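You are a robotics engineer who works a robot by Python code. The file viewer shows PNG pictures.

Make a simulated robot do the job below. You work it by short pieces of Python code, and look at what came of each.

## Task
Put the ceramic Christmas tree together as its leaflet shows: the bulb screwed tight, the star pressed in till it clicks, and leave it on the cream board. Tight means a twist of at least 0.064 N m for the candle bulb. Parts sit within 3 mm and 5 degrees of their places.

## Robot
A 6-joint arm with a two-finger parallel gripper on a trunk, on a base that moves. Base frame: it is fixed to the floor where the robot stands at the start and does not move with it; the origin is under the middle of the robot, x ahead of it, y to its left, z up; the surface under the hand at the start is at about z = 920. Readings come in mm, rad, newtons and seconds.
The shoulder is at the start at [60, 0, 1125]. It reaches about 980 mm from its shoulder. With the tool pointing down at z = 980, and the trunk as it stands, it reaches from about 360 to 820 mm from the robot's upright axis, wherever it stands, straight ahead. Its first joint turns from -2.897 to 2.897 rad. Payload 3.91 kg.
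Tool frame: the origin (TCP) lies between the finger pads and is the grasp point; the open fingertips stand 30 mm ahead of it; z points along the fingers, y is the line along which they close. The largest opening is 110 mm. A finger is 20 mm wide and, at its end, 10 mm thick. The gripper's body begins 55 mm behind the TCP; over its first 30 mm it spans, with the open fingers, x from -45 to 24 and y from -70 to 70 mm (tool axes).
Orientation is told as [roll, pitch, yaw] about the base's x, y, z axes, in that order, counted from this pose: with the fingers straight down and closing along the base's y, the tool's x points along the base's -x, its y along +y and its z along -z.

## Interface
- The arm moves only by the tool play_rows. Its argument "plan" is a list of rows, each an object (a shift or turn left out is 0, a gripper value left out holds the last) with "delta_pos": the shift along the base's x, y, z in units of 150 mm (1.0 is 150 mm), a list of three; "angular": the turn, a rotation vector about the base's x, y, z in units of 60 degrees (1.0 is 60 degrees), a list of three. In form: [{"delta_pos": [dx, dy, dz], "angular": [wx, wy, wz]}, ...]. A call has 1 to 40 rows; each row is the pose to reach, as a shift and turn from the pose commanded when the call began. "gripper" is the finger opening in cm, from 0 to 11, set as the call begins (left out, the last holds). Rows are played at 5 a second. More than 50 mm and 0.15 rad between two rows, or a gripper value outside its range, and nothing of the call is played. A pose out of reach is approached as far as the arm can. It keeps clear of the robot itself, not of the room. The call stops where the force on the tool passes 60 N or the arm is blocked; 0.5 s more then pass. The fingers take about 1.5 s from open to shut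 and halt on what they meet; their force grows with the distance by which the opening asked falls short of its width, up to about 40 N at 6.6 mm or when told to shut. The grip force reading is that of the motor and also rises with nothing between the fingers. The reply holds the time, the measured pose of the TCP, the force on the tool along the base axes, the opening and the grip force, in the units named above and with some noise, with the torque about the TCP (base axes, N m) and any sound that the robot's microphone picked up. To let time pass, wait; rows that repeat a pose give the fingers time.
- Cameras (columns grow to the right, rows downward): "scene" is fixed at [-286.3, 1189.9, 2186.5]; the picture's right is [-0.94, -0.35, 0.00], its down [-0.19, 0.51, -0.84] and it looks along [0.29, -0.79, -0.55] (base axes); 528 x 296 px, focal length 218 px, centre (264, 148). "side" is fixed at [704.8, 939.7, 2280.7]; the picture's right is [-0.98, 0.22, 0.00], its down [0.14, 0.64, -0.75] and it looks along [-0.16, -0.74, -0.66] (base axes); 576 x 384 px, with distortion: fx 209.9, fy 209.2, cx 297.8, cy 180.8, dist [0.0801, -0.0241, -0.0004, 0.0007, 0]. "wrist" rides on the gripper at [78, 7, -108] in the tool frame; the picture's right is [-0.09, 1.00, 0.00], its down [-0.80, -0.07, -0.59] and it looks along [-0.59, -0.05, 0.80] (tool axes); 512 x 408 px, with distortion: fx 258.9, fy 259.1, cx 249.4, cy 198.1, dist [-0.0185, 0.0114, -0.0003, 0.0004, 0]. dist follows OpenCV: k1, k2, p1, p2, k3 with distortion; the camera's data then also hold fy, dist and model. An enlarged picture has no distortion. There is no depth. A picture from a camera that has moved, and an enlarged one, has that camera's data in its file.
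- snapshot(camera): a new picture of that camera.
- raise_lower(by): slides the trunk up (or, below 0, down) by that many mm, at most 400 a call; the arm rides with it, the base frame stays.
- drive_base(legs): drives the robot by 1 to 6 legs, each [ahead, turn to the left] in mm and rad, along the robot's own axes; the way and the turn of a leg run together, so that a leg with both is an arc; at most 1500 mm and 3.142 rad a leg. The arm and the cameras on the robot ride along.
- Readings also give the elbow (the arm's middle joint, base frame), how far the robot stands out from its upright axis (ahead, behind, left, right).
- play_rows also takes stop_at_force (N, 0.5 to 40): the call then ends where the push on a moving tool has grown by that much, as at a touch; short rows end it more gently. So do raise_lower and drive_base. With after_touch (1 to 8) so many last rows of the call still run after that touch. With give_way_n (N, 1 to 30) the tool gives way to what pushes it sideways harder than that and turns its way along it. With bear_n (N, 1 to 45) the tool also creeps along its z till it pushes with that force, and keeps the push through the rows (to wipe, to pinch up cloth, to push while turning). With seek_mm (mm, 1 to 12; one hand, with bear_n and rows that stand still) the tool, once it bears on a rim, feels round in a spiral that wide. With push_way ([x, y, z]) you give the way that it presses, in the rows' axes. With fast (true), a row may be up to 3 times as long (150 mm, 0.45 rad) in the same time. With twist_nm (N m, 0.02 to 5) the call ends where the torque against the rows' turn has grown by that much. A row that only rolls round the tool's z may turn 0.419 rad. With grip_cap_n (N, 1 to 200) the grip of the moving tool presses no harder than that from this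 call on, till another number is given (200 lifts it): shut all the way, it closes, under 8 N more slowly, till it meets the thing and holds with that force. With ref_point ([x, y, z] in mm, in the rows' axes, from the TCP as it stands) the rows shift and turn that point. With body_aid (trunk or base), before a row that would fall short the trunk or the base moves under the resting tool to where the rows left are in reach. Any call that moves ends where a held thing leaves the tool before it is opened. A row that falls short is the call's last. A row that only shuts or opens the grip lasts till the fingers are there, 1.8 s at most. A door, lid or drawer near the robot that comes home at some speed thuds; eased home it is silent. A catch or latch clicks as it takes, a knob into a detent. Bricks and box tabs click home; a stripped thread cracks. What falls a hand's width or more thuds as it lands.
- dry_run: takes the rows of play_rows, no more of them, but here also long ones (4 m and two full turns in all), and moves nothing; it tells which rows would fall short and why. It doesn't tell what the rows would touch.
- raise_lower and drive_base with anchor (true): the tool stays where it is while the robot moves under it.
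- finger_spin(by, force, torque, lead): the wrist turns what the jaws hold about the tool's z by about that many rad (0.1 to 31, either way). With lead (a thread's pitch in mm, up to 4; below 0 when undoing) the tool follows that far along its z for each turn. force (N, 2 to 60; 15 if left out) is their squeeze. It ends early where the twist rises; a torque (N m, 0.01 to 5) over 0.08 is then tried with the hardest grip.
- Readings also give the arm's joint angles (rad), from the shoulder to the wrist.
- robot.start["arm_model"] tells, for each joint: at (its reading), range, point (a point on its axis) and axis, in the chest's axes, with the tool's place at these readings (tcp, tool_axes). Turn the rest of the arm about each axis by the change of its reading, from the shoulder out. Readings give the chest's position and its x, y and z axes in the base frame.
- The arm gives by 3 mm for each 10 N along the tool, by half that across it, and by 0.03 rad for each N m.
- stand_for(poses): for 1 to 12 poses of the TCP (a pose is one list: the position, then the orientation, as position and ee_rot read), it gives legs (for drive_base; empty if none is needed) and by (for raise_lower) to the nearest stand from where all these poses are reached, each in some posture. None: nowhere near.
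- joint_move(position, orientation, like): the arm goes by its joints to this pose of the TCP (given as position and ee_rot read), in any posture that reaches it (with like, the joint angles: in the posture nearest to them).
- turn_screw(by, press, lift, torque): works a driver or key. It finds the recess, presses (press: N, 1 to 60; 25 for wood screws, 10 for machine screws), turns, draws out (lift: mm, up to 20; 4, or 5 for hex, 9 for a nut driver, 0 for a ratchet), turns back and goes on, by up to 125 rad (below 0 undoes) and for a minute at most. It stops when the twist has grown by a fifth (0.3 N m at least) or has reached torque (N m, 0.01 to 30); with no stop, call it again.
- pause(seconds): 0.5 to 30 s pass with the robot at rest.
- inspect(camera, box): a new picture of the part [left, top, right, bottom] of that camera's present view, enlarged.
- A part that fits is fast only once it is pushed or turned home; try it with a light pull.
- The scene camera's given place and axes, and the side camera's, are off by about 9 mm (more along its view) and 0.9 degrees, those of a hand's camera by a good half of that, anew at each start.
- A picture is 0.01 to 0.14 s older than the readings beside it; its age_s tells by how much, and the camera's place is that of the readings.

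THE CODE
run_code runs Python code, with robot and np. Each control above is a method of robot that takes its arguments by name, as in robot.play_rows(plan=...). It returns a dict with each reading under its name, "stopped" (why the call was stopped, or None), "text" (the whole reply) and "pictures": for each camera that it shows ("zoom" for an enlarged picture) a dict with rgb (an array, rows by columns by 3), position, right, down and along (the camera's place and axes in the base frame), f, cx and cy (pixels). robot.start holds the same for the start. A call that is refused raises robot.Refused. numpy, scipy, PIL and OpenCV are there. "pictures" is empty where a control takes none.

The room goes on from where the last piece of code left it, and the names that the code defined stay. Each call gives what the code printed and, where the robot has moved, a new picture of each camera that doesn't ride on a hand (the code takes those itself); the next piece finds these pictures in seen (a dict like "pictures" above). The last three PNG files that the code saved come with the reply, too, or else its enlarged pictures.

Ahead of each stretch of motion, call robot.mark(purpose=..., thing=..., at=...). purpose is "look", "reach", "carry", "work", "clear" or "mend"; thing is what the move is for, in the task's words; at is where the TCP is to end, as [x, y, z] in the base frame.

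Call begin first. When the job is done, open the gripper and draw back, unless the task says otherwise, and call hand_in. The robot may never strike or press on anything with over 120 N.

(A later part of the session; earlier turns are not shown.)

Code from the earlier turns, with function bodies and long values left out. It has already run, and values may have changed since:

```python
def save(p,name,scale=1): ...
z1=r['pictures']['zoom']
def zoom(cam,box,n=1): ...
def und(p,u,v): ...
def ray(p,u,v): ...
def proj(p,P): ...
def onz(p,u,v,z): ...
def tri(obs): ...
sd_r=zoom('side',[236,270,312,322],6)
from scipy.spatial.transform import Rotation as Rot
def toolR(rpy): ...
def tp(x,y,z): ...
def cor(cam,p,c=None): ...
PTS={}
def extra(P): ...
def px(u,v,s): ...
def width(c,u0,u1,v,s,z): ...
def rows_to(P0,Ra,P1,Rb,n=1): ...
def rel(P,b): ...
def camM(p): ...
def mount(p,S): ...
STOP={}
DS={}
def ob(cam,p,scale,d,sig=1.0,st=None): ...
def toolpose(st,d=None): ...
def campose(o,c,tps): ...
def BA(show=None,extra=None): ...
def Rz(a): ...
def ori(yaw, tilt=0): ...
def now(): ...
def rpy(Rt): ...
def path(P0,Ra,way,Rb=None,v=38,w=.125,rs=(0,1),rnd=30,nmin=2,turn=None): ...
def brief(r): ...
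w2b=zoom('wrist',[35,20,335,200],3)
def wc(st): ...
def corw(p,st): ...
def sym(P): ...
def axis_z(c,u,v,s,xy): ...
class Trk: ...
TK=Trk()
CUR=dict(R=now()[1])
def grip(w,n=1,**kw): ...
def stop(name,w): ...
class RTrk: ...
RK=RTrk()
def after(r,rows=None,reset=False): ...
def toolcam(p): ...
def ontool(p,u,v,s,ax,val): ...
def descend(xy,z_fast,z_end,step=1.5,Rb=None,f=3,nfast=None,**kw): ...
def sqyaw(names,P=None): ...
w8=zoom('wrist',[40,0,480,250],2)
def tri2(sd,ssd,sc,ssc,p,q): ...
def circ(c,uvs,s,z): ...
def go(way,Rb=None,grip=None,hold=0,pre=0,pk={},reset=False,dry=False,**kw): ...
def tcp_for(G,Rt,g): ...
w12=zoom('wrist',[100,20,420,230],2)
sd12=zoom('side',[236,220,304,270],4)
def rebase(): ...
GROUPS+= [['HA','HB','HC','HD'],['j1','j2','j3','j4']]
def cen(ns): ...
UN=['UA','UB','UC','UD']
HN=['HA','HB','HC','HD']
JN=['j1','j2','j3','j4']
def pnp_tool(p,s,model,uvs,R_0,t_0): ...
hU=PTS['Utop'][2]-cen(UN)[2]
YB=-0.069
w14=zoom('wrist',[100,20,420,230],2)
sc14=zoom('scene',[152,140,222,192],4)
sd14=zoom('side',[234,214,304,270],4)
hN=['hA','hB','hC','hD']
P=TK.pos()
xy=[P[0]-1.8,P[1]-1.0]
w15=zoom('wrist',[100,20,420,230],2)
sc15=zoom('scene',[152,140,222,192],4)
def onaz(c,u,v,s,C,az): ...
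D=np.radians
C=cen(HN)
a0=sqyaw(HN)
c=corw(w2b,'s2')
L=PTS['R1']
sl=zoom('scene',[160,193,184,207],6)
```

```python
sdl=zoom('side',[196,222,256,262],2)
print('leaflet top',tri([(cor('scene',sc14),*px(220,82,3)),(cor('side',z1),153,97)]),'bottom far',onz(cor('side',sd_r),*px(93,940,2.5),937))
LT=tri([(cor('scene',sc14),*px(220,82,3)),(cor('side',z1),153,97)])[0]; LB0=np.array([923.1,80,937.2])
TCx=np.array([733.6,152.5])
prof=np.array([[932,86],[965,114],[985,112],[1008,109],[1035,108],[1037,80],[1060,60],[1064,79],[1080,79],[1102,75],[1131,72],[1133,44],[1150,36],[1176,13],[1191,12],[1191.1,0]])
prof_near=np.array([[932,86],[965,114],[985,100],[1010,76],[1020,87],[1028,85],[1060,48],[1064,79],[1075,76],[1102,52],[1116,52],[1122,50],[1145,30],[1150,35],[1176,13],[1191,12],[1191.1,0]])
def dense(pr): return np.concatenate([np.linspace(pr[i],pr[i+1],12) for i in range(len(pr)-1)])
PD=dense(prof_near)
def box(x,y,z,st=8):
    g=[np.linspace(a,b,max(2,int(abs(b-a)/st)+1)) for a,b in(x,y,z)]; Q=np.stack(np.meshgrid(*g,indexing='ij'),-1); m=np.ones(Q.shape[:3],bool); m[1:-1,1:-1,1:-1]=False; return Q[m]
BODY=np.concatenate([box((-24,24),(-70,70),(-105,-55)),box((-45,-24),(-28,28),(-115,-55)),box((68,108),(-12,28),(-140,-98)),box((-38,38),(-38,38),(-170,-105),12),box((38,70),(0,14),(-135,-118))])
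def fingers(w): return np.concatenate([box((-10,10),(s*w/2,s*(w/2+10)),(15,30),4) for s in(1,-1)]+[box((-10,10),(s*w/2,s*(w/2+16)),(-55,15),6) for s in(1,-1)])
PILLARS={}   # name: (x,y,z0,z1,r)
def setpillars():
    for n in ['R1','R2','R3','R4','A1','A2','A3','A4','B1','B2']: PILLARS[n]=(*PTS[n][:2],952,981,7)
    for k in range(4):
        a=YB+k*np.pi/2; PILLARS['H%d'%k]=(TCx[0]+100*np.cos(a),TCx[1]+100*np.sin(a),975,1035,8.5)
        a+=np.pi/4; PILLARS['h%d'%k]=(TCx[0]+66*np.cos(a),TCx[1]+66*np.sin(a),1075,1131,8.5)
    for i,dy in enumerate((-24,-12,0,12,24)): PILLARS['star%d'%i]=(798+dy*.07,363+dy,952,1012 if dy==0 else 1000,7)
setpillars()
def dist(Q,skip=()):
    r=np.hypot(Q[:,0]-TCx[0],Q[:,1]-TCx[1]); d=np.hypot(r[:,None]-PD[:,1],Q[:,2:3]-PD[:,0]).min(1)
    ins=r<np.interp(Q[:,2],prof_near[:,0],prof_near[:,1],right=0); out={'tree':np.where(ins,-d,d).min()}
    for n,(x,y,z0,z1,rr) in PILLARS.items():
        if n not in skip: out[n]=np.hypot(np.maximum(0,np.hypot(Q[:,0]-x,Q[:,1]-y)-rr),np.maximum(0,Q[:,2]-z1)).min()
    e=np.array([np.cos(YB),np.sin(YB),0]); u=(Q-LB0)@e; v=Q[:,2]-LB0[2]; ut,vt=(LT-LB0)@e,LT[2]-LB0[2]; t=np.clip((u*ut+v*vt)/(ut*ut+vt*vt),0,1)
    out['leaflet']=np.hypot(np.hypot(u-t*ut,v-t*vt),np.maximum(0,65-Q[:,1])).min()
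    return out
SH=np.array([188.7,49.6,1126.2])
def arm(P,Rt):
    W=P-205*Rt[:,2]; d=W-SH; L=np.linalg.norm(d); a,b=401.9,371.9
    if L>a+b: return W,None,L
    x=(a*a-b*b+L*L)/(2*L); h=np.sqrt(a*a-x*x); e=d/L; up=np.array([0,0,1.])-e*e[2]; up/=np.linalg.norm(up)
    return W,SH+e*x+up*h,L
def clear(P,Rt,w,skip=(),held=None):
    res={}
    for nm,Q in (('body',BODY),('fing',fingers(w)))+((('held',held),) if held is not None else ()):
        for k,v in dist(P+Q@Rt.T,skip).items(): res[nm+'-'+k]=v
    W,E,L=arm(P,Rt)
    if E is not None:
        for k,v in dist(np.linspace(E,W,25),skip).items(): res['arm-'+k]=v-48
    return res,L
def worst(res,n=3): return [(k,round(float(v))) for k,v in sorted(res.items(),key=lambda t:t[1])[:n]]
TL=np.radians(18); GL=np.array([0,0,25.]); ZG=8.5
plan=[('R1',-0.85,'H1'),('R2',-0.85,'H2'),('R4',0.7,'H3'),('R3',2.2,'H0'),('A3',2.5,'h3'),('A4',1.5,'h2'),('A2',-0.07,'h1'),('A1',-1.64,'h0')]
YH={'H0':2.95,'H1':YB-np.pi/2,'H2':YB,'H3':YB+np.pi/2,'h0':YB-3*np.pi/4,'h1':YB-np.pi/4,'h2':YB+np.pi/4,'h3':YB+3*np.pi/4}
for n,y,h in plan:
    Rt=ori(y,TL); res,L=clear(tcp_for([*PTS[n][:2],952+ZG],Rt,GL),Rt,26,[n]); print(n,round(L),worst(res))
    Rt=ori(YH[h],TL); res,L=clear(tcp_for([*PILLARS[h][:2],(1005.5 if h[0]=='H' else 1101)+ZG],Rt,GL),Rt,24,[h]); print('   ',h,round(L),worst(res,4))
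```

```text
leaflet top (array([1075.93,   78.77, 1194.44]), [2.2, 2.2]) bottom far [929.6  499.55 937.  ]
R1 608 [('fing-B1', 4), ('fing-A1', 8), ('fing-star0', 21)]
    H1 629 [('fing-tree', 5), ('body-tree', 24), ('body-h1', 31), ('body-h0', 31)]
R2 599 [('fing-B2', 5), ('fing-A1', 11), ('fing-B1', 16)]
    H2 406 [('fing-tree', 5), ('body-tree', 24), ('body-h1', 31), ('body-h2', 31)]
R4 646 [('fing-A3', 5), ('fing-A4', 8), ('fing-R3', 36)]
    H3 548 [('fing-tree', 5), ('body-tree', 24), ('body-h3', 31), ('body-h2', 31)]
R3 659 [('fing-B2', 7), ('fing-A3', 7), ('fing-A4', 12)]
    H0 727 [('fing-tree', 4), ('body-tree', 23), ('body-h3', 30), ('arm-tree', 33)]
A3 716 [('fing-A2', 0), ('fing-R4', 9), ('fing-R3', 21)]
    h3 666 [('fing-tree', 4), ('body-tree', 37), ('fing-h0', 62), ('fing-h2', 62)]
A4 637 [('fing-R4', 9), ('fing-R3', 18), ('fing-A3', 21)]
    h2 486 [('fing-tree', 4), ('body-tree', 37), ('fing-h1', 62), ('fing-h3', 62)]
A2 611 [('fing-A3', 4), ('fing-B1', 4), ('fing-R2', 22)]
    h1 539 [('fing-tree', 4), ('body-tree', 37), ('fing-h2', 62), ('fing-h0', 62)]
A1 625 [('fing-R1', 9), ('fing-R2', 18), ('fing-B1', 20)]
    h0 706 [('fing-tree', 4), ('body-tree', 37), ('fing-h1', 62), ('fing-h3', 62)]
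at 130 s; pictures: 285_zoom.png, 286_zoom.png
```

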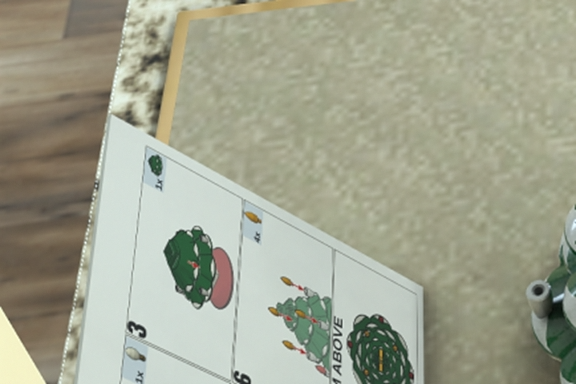

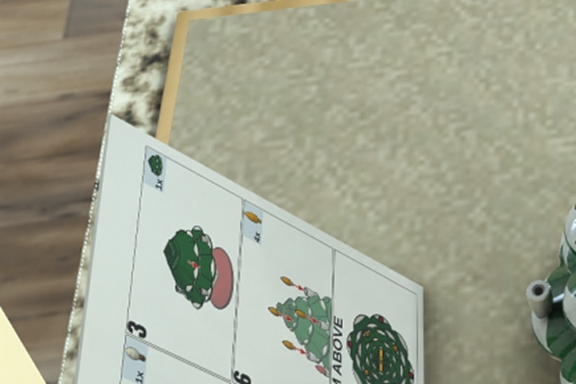

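```python
TL=np.radians(16); ZG=9.7; ZT=952.1
gone=[]
for n,y,h in plan:
    gone.append(n); o=[]
    for yy in y+np.arange(-.8,.81,.2):
        Rt=ori(yy,TL); res,L=clear(tcp_for([*PTS[n][:2],ZT+ZG],Rt,GL),Rt,23,gone); o.append((round(float(yy),2),worst(res,1)[0][1]))
    print(n,o)
def check(rows,w,skip=(),held=None):
    P0,Ra=TK.pos(),CUR['R']; best={}; prev=(np.zeros(3),np.zeros(3)); Lm=0
    for i,q in enumerate(rows):
        d,a=np.array(q['delta_pos'])*150,np.array(q['angular'])*np.pi/3
        Rp,Rq=Rot.from_rotvec(prev[1]),Rot.from_rotvec(a)
        for t in (.34,.67,1):
            Rt=(Rot.from_rotvec((Rq*Rp.inv()).as_rotvec()*t)*Rp).as_matrix()@Ra
            res,L=clear(P0+prev[0]+(d-prev[0])*t,Rt,w,skip,held); Lm=max(Lm,L)
            for k,v in res.items():
                if k not in best or v<best[k][0]: best[k]=(v,i)
        prev=(d,a)
    print('rows',len(rows),'L',round(Lm),[(k,round(float(v)),i) for k,(v,i) in sorted(best.items(),key=lambda t:t[1][0])[:6]])
    return min(v for v,i in best.values())
def yawturn(y0,t0,y1,t1):
    Ra=CUR['R']; E=Ra@ori(y0,t0).T; e=Rot.from_matrix(E).as_rotvec()
    return lambda u: Rot.from_rotvec(e*(1-u)).as_matrix()@ori(y0+(y1-y0)*u,t0+(t1-t0)*u)
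ZERO=dict(delta_pos=[0,0,0],angular=[0,0,0])
# the command's x and y go on through a stop on an upright line
def after(r,rows=None,reset=False):
    P,Rt=now(); m=(np.array(r['position'])+P)/2; Rm=Rot.from_matrix([Rt,toolR(r['ee_rot'])]).mean().as_matrix()
    if rows: TK.c=TK.c+np.array(rows[-1]['delta_pos'])*150; RK.turn(np.array(rows[-1]['angular'])*np.pi/3)
    if r['stopped'] or reset: TK.zl=[]
    F=np.array(r.get('mean force',r['wrist_force']))
    TK.xy.append(m[:2]-TK.c[:2]); TK.zl.append(m[2]-TK.c[2]-(0.4*F[2] if abs(F[2])>1.5 else 0)); RK.add(Rm); RK.l=RK.l[-8:]; CUR['R']=RK.rot(); CUR['m']=m; CUR['Rm']=Rm
    brief(r); print('    cmd',TK.pos().round(2),(rpy(CUR['R'])*1000).round(1),'meas',m.round(2)); return r
class Trk2:
    def __init__(s,p): s.c=np.zeros(3); s.xy=[np.array(p[:2])]*3; s.zl=[p[2]]
    def pos(s): return s.c+np.r_[np.mean(s.xy[-10:],0),np.mean(s.zl[-8:])]
TK=Trk2([726.9,151.1,1208.0])
def stop(name,w):
    STOP[name]=(.6*CUR['m']+.4*TK.pos(),Rot.from_matrix([CUR['Rm'],CUR['R']]).mean().as_matrix(),w); DS[name]=np.zeros(6)
Y1=-1.1; R1=ori(Y1,TL); G1=tcp_for([*PTS['R1'][:2],ZT+ZG],R1,GL); P=TK.pos()
rows=[ZERO]*3+path(P,CUR['R'],[P+[0,0,45],[G1[0],G1[1]-10,1230],G1+[0,0,45]],turn=yawturn(0.076,D(12),Y1,TL),rs=(.1,.85),rnd=45)
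check(rows,33,['R1']); print(robot.dry_run(plan=rows)['text'])
```

```text
R1 [(-1.65, 10), (-1.45, 9), (-1.25, 7), (-1.05, 6), (-0.85, 5), (-0.65, 1), (-0.45, 3), (-0.25, 5), (-0.05, 5)]
R2 [(-1.65, 11), (-1.45, 10), (-1.25, 11), (-1.05, 11), (-0.85, 5), (-0.65, 2), (-0.45, 3), (-0.25, 5), (-0.05, 5)]
R4 [(-0.1, 6), (0.1, 6), (0.3, 3), (0.5, 2), (0.7, 6), (0.9, 7), (1.1, 7), (1.3, 10), (1.5, 11)]
R3 [(1.4, 11), (1.6, 11), (1.8, 9), (2.0, 7), (2.2, 8), (2.4, 3), (2.6, 2), (2.8, 4), (3.0, 5)]
A3 [(1.7, 16), (1.9, 14), (2.1, 10), (2.3, 5), (2.5, 1), (2.7, 3), (2.9, 5), (3.1, 5), (3.3, 5)]
A4 [(0.7, 42), (0.9, 45), (1.1, 49), (1.3, 54), (1.5, 56), (1.7, 53), (1.9, 46), (2.1, 40), (2.3, 39)]
A2 [(-0.87, 10), (-0.67, 9), (-0.47, 6), (-0.27, 5), (-0.07, 6), (0.13, 5), (0.33, 2), (0.53, 2), (0.73, 6)]
A1 [(-2.44, 19), (-2.24, 30), (-2.04, 30), (-1.84, 25), (-1.64, 22), (-1.44, 21), (-1.24, 23), (-1.04, 25), (-0.84, 25)]
rows 18 L 654 [('fing-tree', 3, 0), ('fing-star0', 21, 17), ('fing-A1', 22, 17), ('fing-B1', 26, 17), ('fing-star1', 26, 17), ('fing-star2', 27, 17)]
every row is in reach
at 130 s; pictures: scene, side
```

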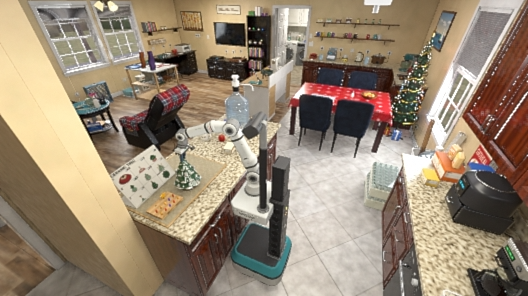

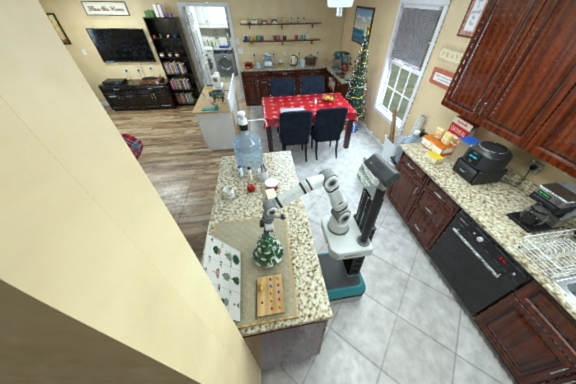

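```python
Y1=YH['H1']; R1=ori(Y1,TL); G1=tcp_for([*PTS['R1'][:2],ZT+ZG],R1,GL); P=TK.pos()
rows=[ZERO]*3+path(P,CUR['R'],[P+[0,0,45],[G1[0],G1[1]-10,1230],G1+[0,0,42]],turn=yawturn(0.076,D(12),Y1,TL),rs=(.1,.88),rnd=45); rows+=[rows[-1]]
check(rows[5:] if 0 else rows,33,['R1'])
robot.mark(purpose='reach',thing='red light',at=list(G1+[0,0,42]))
r=after(robot.play_rows(plan=rows,gripper=3.3),rows); stop('s16',33)
w16=zoom('wrist',[100,0,420,230],2); save(w16,'z1.png',2)
sc16=zoom('scene',[160,146,222,192],4); save(sc16,'z2.png',2.5)
sd16=zoom('side',[240,222,300,270],4); save(sd16,'z3.png',2)
def pred(p,st,s,ns): print({n:((proj(corw(p,st),PTS[n])+.5)*s-.5).round(0).tolist() for n in ns})
pred(w16,'s16',2,['R1','A1','B1','R2','t1','t2','HB','st'])
```

```text
rows 23 L 670 [('fing-tree', 3, 0), ('fing-star0', 18, 21), ('fing-A1', 20, 21), ('fing-star1', 21, 21), ('fing-star2', 26, 21), ('fing-B1', 32, 21)]
t 134.8 stop None | cam [ 741.3  334.7 1029.6] [    3.5  -287.7 -1641.3] | read [741.1, 334.0, 1029.0] [0.005, -0.288, -1.643] F [-1.1, 0.6, 0.2] T [0.0, 0.0, -0.04] w 33.3 g 0.1
    joints allow a turn about the tool's z of: [0.698, -5.236]
    cmd [ 742.23  334.42 1028.57] [    2.1  -283.5 -1641. ] meas [ 741.19  334.37 1029.3 ]
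{'R1': [489.0, 471.0], 'A1': [263.0, 489.0], 'B1': [473.0, 270.0], 'R2': [190.0, 295.0], 't1': [828.0, 448.0], 't2': [209.0, 500.0], 'HB': [529.0, 772.0], 'st': [880.0, 348.0]}
at 135 s; pictures: scene, side, z1.png, z2.png, z3.png
```

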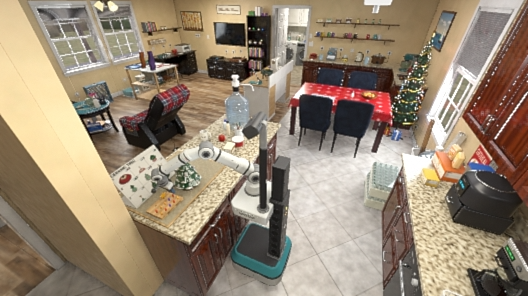

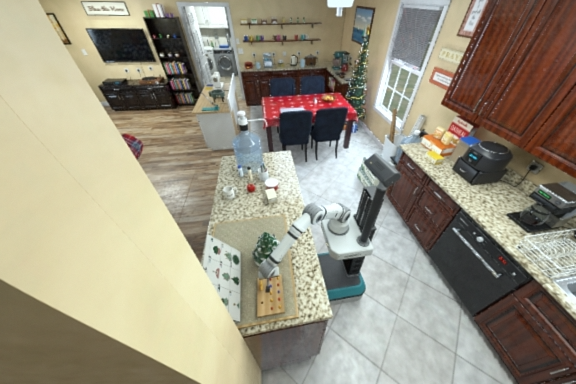

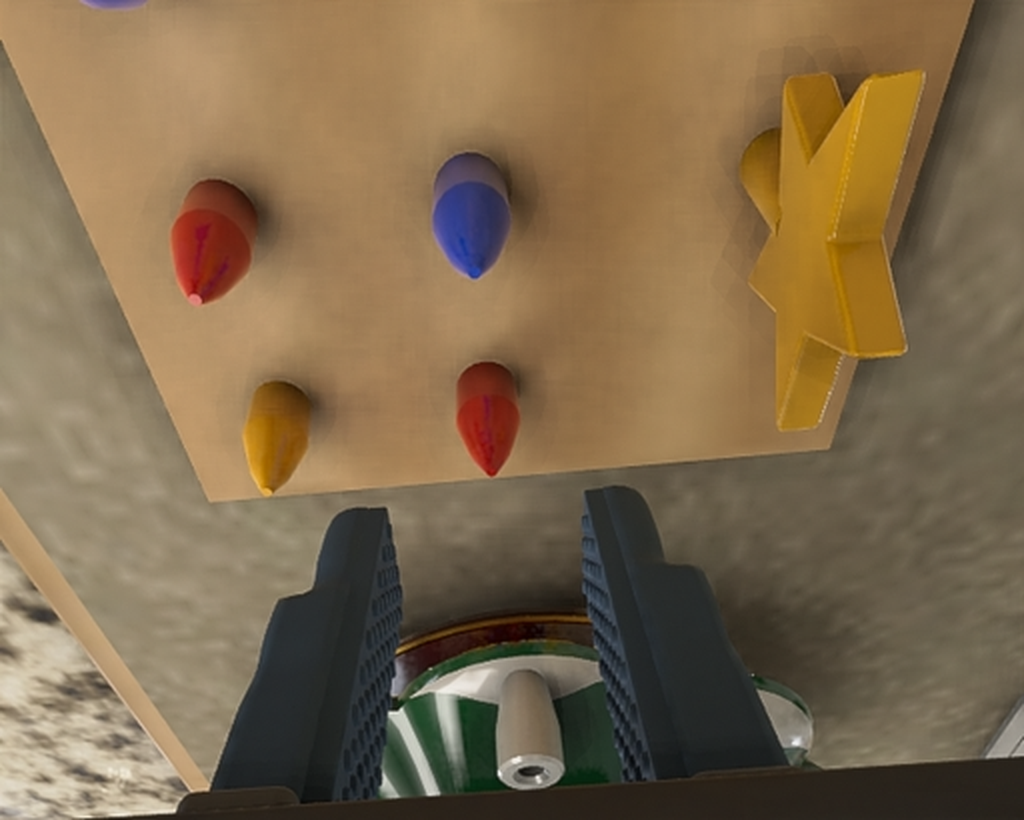

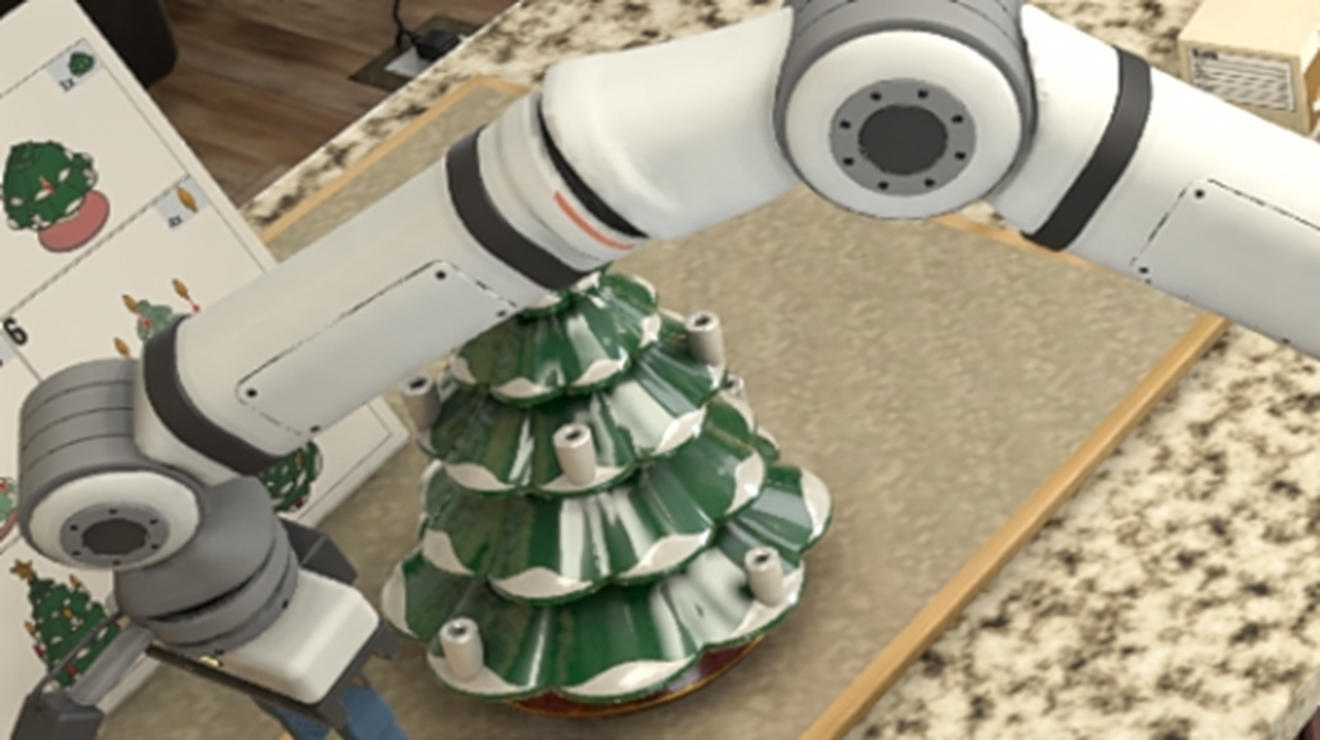

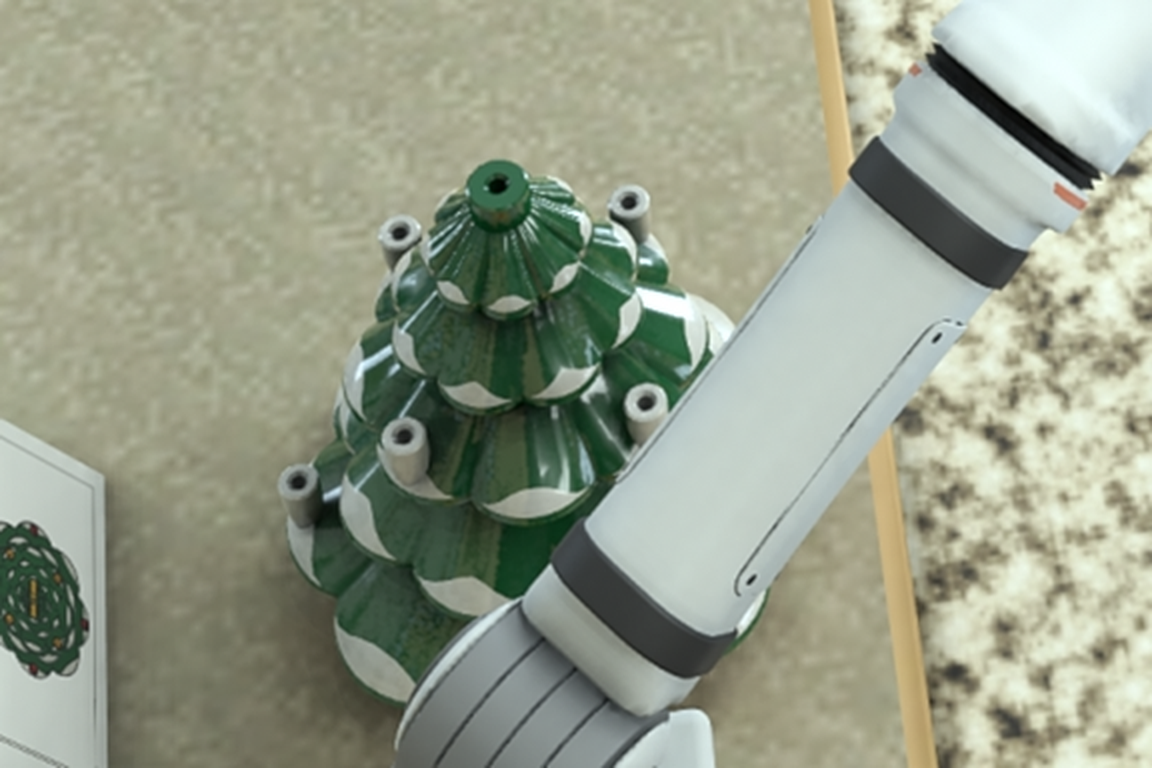

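```python
ob('wrist',w16,2,dict(R1=(491,473),A1=(268,492),B1=(474,274),R2=(195,299),t1=(829,449),t2=(210,502),HB=(531,771)),.8,'s16')
ob('side',sd16,2,dict(g0=(402,436),g1=(646,402),g2=(629,202),g3=(399,233),top=(496,182)),.7)
ob('scene',sc16,2.5,dict(g0=(418,386),g1=(571,436),g2=(702,323)),.8)
gN=['g0','g1','g2','g3']; GROUPS.append(gN)
BA(['R1','R2','A1','t1','HB']+gN,sym)
print(cen(gN),sqyaw(gN)-np.pi/4,cen(HN),onz(cor('side',sd16),*px(496,182,2),cen(gN)[2]+hU))
ZT=PTS['t1'][2]
G1=tcp_for([*PTS['R1'][:2],ZT+ZG],R1,GL)
robot.mark(purpose='reach',thing='red light',at=list(G1))
r=go([G1],R1,grip=23,pk=dict(v=18))
LB_=[195,105,315,215]
wa=zoom('wrist',LB_,2); save(wa,'z1.png',1.6)
r=grip(0,grip_cap_n=20)
wb=zoom('wrist',LB_,2); save(wb,'z2.png',1.6); stop('s17',r['width'])
```

```text
scene [8.79 1.15 0.9 ] [-0.97  0.48  0.2 ]
side [ -3.11   0.42 -12.62] [0.13 0.39 0.38]
wrist [-2.5   2.73  6.55] [-0.47  0.26  0.14]
{'s2': ([-0.5, -0.6, 0.0], [-0.3, 0.6, -0.1]), 's3': ([0.1, 0.2, 0.0], [0.0, 0.1, -0.1]), 's5': ([0.1, -0.1, 0.1], [-0.1, 0.1, 0.0]), 's8': ([0.1, 0.1, -0.1], [0.2, -0.6, -0.2])}
R1 [742.19 327.29 980.83] sd [0.4 0.6 0.7] [0.2, 0.5, 0.1, 0.3]
R2 [700.54 370.4  980.81] sd [0.5 0.5 0.7] [0.1, 0.6, 0.3, 0.1]
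A1 [697.9  330.56 980.85] sd [0.5 0.6 0.7] [0.3, 0.7, 0.1]
t1 [820.14 296.27 952.2 ] sd [0.4 0.5 0.7] [0.6, 0.3, 0.6, 0.5, 0.1, 0.3]
HB [ 740.61  252.15 1005.29] sd [0.4 0.5 0.7] [0.1, 0.9, 0.4, 0.4]
g0 [ 783.91  194.55 1101.48] sd [0.6 0.9 1.1] [0.3, 0.8]
g1 [ 690.08  201.24 1101.58] sd [0.6 0.9 1.1] [0.5, 0.9]
g2 [ 683.43  107.94 1101.51] sd [0.6 1.  1.1] [0.1, 0.2]
g3 [ 776.94  101.68 1101.52] sd [0.6 1.1 1.1] [0.0]
[ 733.59  151.35 1101.52] -0.07106250134528558 [ 733.67  152.04 1005.3 ] [ 733.75  150.13 1189.93]
t 136.1 stop None | cam [743.1 334.1 986.8] [   -0.5  -279.5 -1639.7] | read [743.0, 334.3, 986.7] [0.0, -0.281, -1.64] F [0.2, 0.2, -0.4] T [0.04, 0.0, 0.01] w 23.5 g 0.1
    joints allow a turn about the tool's z of: [0.698, -5.236]
    cmd [742.74 334.17 986.2 ] [   -0.1  -279.6 -1639.8] meas [743.07 334.22 986.74]
t 137.6 stop None | cam [744.5 333.7 987.7] [   -1.7  -281.5 -1640.2] | read [743.5, 334.9, 986.9] [-0.002, -0.281, -1.64] F [-0.5, 0.4, 0.6] T [0.0, 0.04, 0.02] w 12.2 g 19.0
    mean force: [-0.01, -0.12, -0.06]
    joints allow a turn about the tool's z of: [0.698, -5.236]
    cmd [742.95 334.19 986.47] [   -0.5  -280.  -1639.9] meas [743.98 334.3  987.29]
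at 138 s; pictures: scene, side, z1.png, z2.png
```

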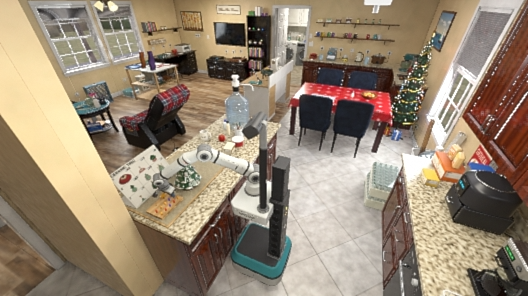

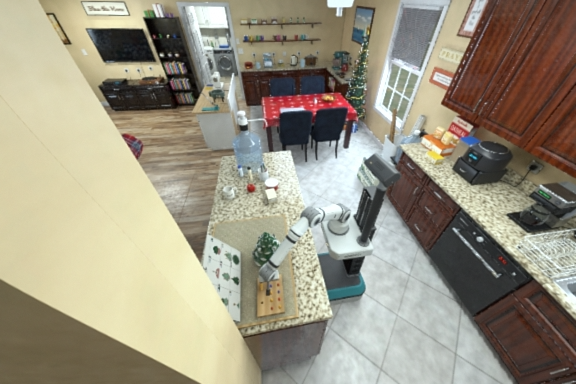

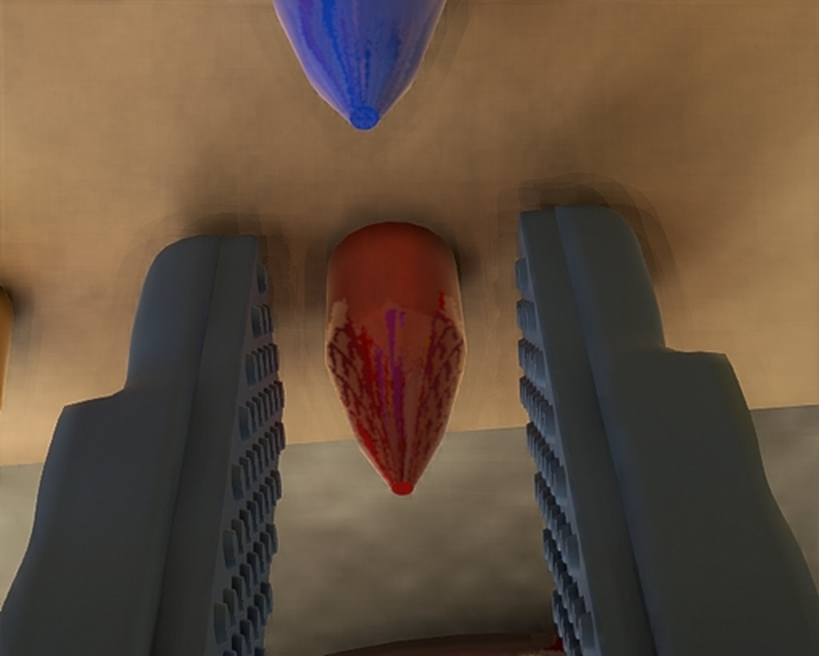

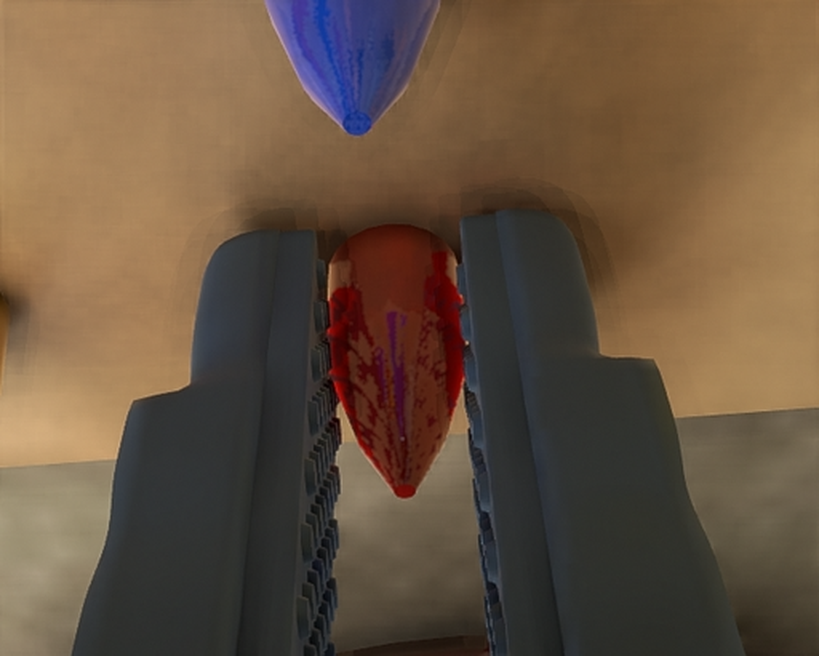

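```python
HOLD={'H0':'HA','H1':'HB','H2':'HC','H3':'HD','h0':'g0','h1':'g1','h2':'g2','h3':'g3'}
def heldlight():
    up=ori(0,TL).T@np.array([0,0,1.]); return np.array([GL+up*(z-ZG) for z in np.arange(-14,29,3)])
Hh=PTS['HB']; P=TK.pos(); pre=tcp_for(Hh+[0,0,ZG+22],R1,GL)
rows=path(P,CUR['R'],[[P[0],P[1],pre[2]+12],[pre[0],pre[1]+10,pre[2]+12],pre],R1,v=24,rnd=40); rows+=[rows[-1]]
del PILLARS['R1']
check(rows,13,['H1'],heldlight())
robot.mark(purpose='carry',thing='red light',at=list(pre))
r=after(robot.play_rows(plan=rows),rows); stop('s18',r['width'])
LB2=[190,75,320,205]
wc_=zoom('wrist',LB2,2); save(wc_,'z1.png',2.5)
pred(wc_,'s18',2.5,['HB'])
```

```text
rows 10 L 664 [('fing-tree', 8, 8), ('held-tree', 13, 8), ('fing-A1', 16, 0), ('fing-B1', 18, 0), ('body-star2', 23, 0), ('fing-star0', 23, 1)]
t 139.8 stop None | cam [ 739.2  258.2 1059.9] [    0.5  -281.2 -1641. ] | read [739.9, 259.6, 1059.3] [-0.002, -0.281, -1.64] F [-0.5, -0.3, 0.0] T [0.03, -0.02, 0.03] w 12.2 g 19.3
    joints allow a turn about the tool's z of: [0.698, -5.061]
    cmd [ 740.87  259.01 1060.74] [   -0.1  -279.6 -1639.9] meas [ 739.56  258.9  1059.62]
{'HB': [621.0, 414.0]}
at 140 s; pictures: scene, side, z1.png
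```

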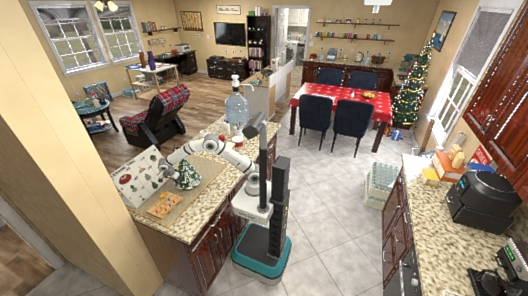

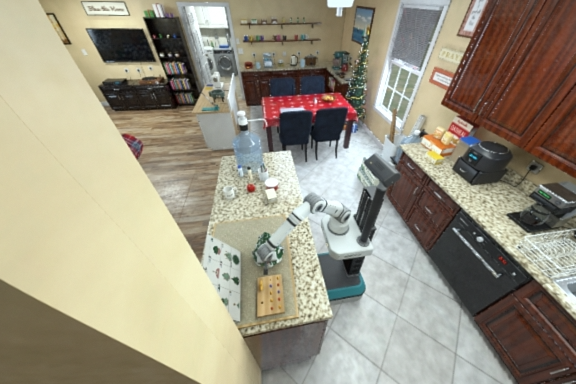

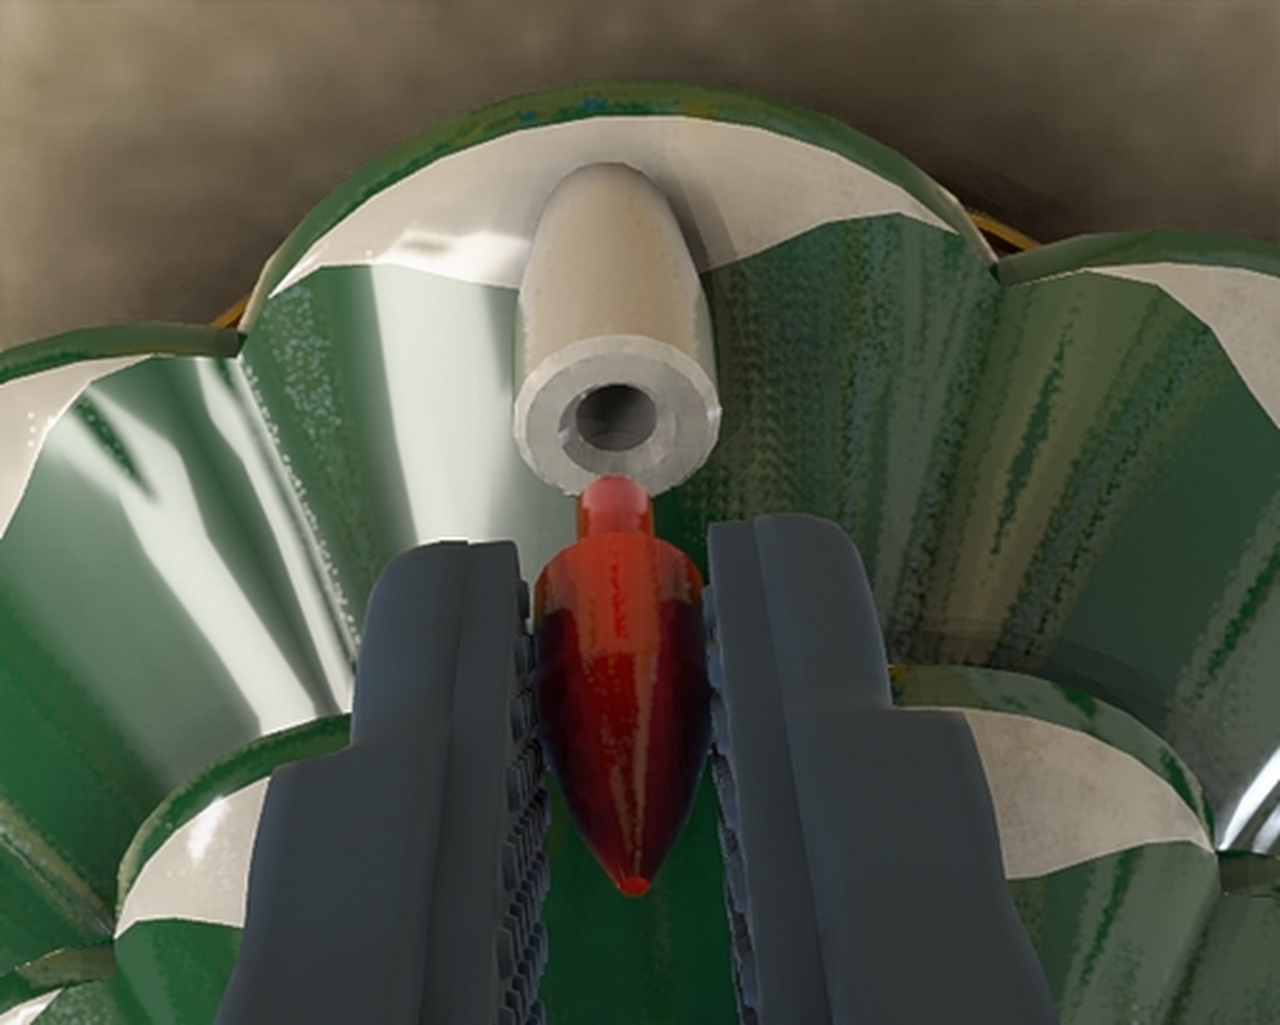

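```python
def near_ray(p,u,v,s,prior):
    o,d=ray(toolcam(p),*px(u,v,s)); return o+d*((prior-o)@d)
def intool(st,X): P,Rt=toolpose(st); return Rt.T@(np.array(X)-P)
up=ori(0,TL).T@np.array([0,0,1.]); outw=ori(0,TL).T@np.array([-1,0,0.])   # in the tool's frame
tip0=intool('s17',PTS['R1']); print('tip prior',tip0)
for nm,p,uv,s in(('open',wa,(402,488),1.6),('shut',wb,(404,491),1.6),('now',wc_,(635,886),2.5)): print(nm,near_ray(p,*uv,s,tip0))
tip=near_ray(wc_,635,886,2.5,tip0); seat=tip-28.65*up
def onplane(p,u,v,s,X,n): o,d=ray(toolcam(p),*px(u,v,s)); return o+d*(((X-o)@n)/(d@n))
for nm,p,uv,s in(('open',wa,(393,222),1.6),('shut',wb,(394,224),1.6),('now',wc_,(620,532),2.5)):
    Q=onplane(p,*uv,s,seat,up); print(nm,'base edge',(Q-seat)@outw,Q[1])
print('base dia',np.linalg.norm(onplane(wc_,535,598,2.5,seat,up)-onplane(wc_,704,588,2.5,seat,up)))
Q=onplane(wc_,613,475,2.5,seat+2.6*outw,outw); print('peg len',(seat-Q)@up,Q,'peg dia',np.linalg.norm(onplane(wc_,577,520,2.5,seat-8*up,up)-onplane(wc_,653,514,2.5,seat-8*up,up)))
h0=intool('s18',PTS['HB']); h=near_ray(wc_,617,429,2.5,h0); print('holder prior',h0,'seen',h,'dia',np.linalg.norm(onplane(wc_,515,425,2.5,h-up,up)-onplane(wc_,721,415,2.5,h-up,up)))
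d=h-seat; print('out',d@outw,'side',d[1],'up',d@up,'seat',seat)
```

```text
tip prior [-5.07 -0.89  7.85]
open [-5.26 -0.17  7.75]
shut [-5.49 -0.02  7.59]
now [-5.52  0.09  7.57]
open base edge 6.109718840659241 0.4890797439240746
shut base edge 5.850312903222452 0.5667833624353169
now base edge 5.950210360547767 0.5649734753307785
base dia 12.790950234169133
peg len 10.554762834661108 [ 7.79  0.15 44.54] peg dia 5.924245844120839
holder prior [ 8.68  1.02 54.51] seen [ 7.62  0.58 54.07] dia 16.851835236160632
out -0.19135000287997836 side 0.48613555677904374 up -19.66281596501089 seat [ 2.38  0.09 35.11]
at 140 s; pictures: none, as the robot has not moved
```

```python
P=TK.pos(); z0=CUR['m'][2]
robot.mark(purpose='carry',thing='red light',at=[P[0],P[1],z0-19.7])
r=descend([P[0]+0.1,P[1]],P[2]-7,P[2]-25,1.3,None,f=4,nfast=2)
print('went',z0-CUR['m'][2])
wd=zoom('wrist',LB2,2); save(wd,'z1.png',2)
```

```text
t 143.5 stop stopped in row 16: the force on the tool changed by as much as was asked; the commanded pose now lies on the row's line, as far along as the tool got | cam [ 742.1  259.9 1040.1] [   -1.4  -281.  -1639.2] | read [740.9, 259.3, 1041.2] [-0.002, -0.281, -1.64] F [-1.8, -0.9, 1.1] T [0.01, 0.01, -0.04] w 12.2 g 19.0
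    joints allow a turn about the tool's z of: [0.698, -5.236]
    stopped in row 16: the force on the tool changed by as much as was asked; the commanded pose now lies on the row's line, as far along as the tool got
    cmd [ 741.03  259.08 1040.67] [   -0.4  -279.9 -1639.9] meas [ 741.5   259.61 1040.67]
went 18.95551462535127
at 144 s; pictures: scene, side, z1.png
```

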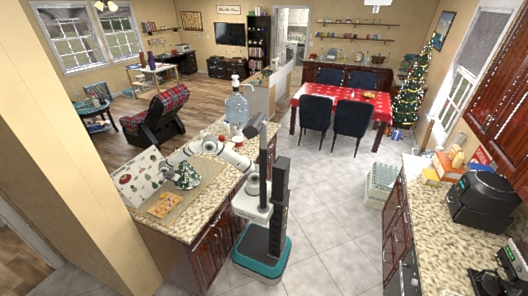

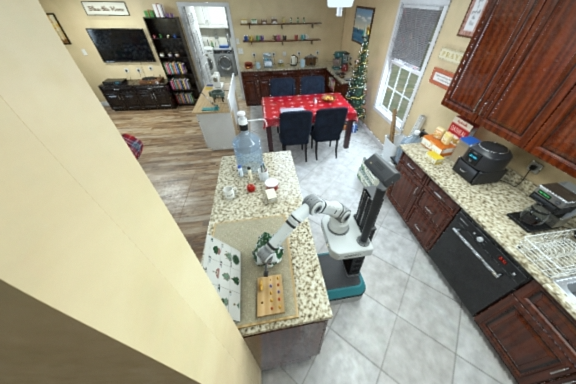

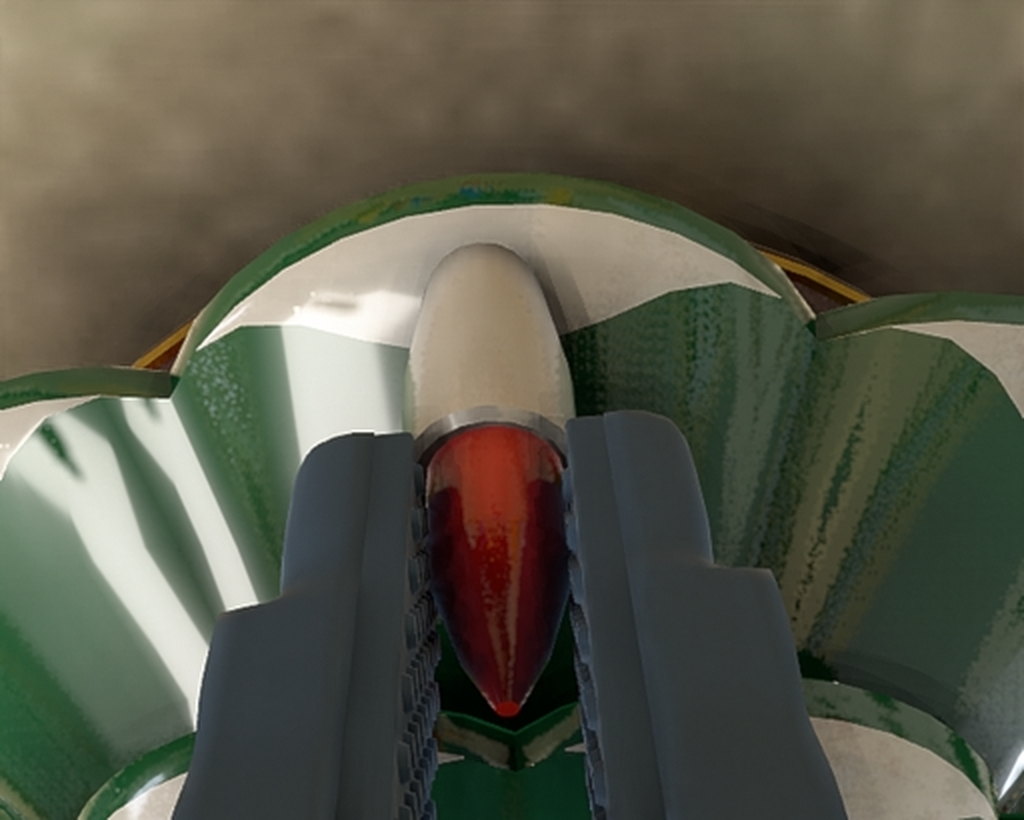

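```python
def dz(ds,**kw):
    rows=[dict(delta_pos=[0,0,d/150],angular=[0,0,0]) for d in ds]; zl=list(TK.zl); r=after(robot.play_rows(plan=rows,**kw),rows); return r
robot.mark(purpose='work',thing='red light',at=list(TK.pos()))
r=dz([-1,-2,-2.8,-2.8,-2.8])
we=zoom('wrist',LB2,2); save(we,'z1.png',1.6)
r=dz([2,3.5,4.6,4.6,4.6])
wf=zoom('wrist',LB2,2); save(wf,'z2.png',1.6)
```

```text
t 144.6 stop None | cam [ 740.6  259.1 1040.8] [    2.8  -280.6 -1640.5] | read [740.6, 259.2, 1041.2] [0.005, -0.282, -1.64] F [2.0, 0.2, 6.6] T [-0.04, -0.01, -0.01] w 12.2 g 19.3
    mean force: [1.73, 0.52, 7.03]
    joints allow a turn about the tool's z of: [0.698, -5.236]
    cmd [ 740.99  259.09 1038.02] [    0.2  -280.1 -1639.9] meas [ 740.61  259.16 1040.98]
t 145.7 stop None | cam [ 741.1  259.8 1042. ] [   -1.8  -280.8 -1640.8] | read [741.8, 259.7, 1042.9] [0.0, -0.28, -1.642] F [-0.9, 0.8, 0.1] T [0.01, 0.03, -0.01] w 12.2 g 19.6
    mean force: [-0.43, -0.23, 0.32]
    joints allow a turn about the tool's z of: [0.698, -5.236]
    cmd [ 741.03  259.15 1042.57] [    0.1  -280.1 -1640.1] meas [ 741.45  259.73 1042.46]
at 146 s; pictures: scene, side, z1.png, z2.png
```

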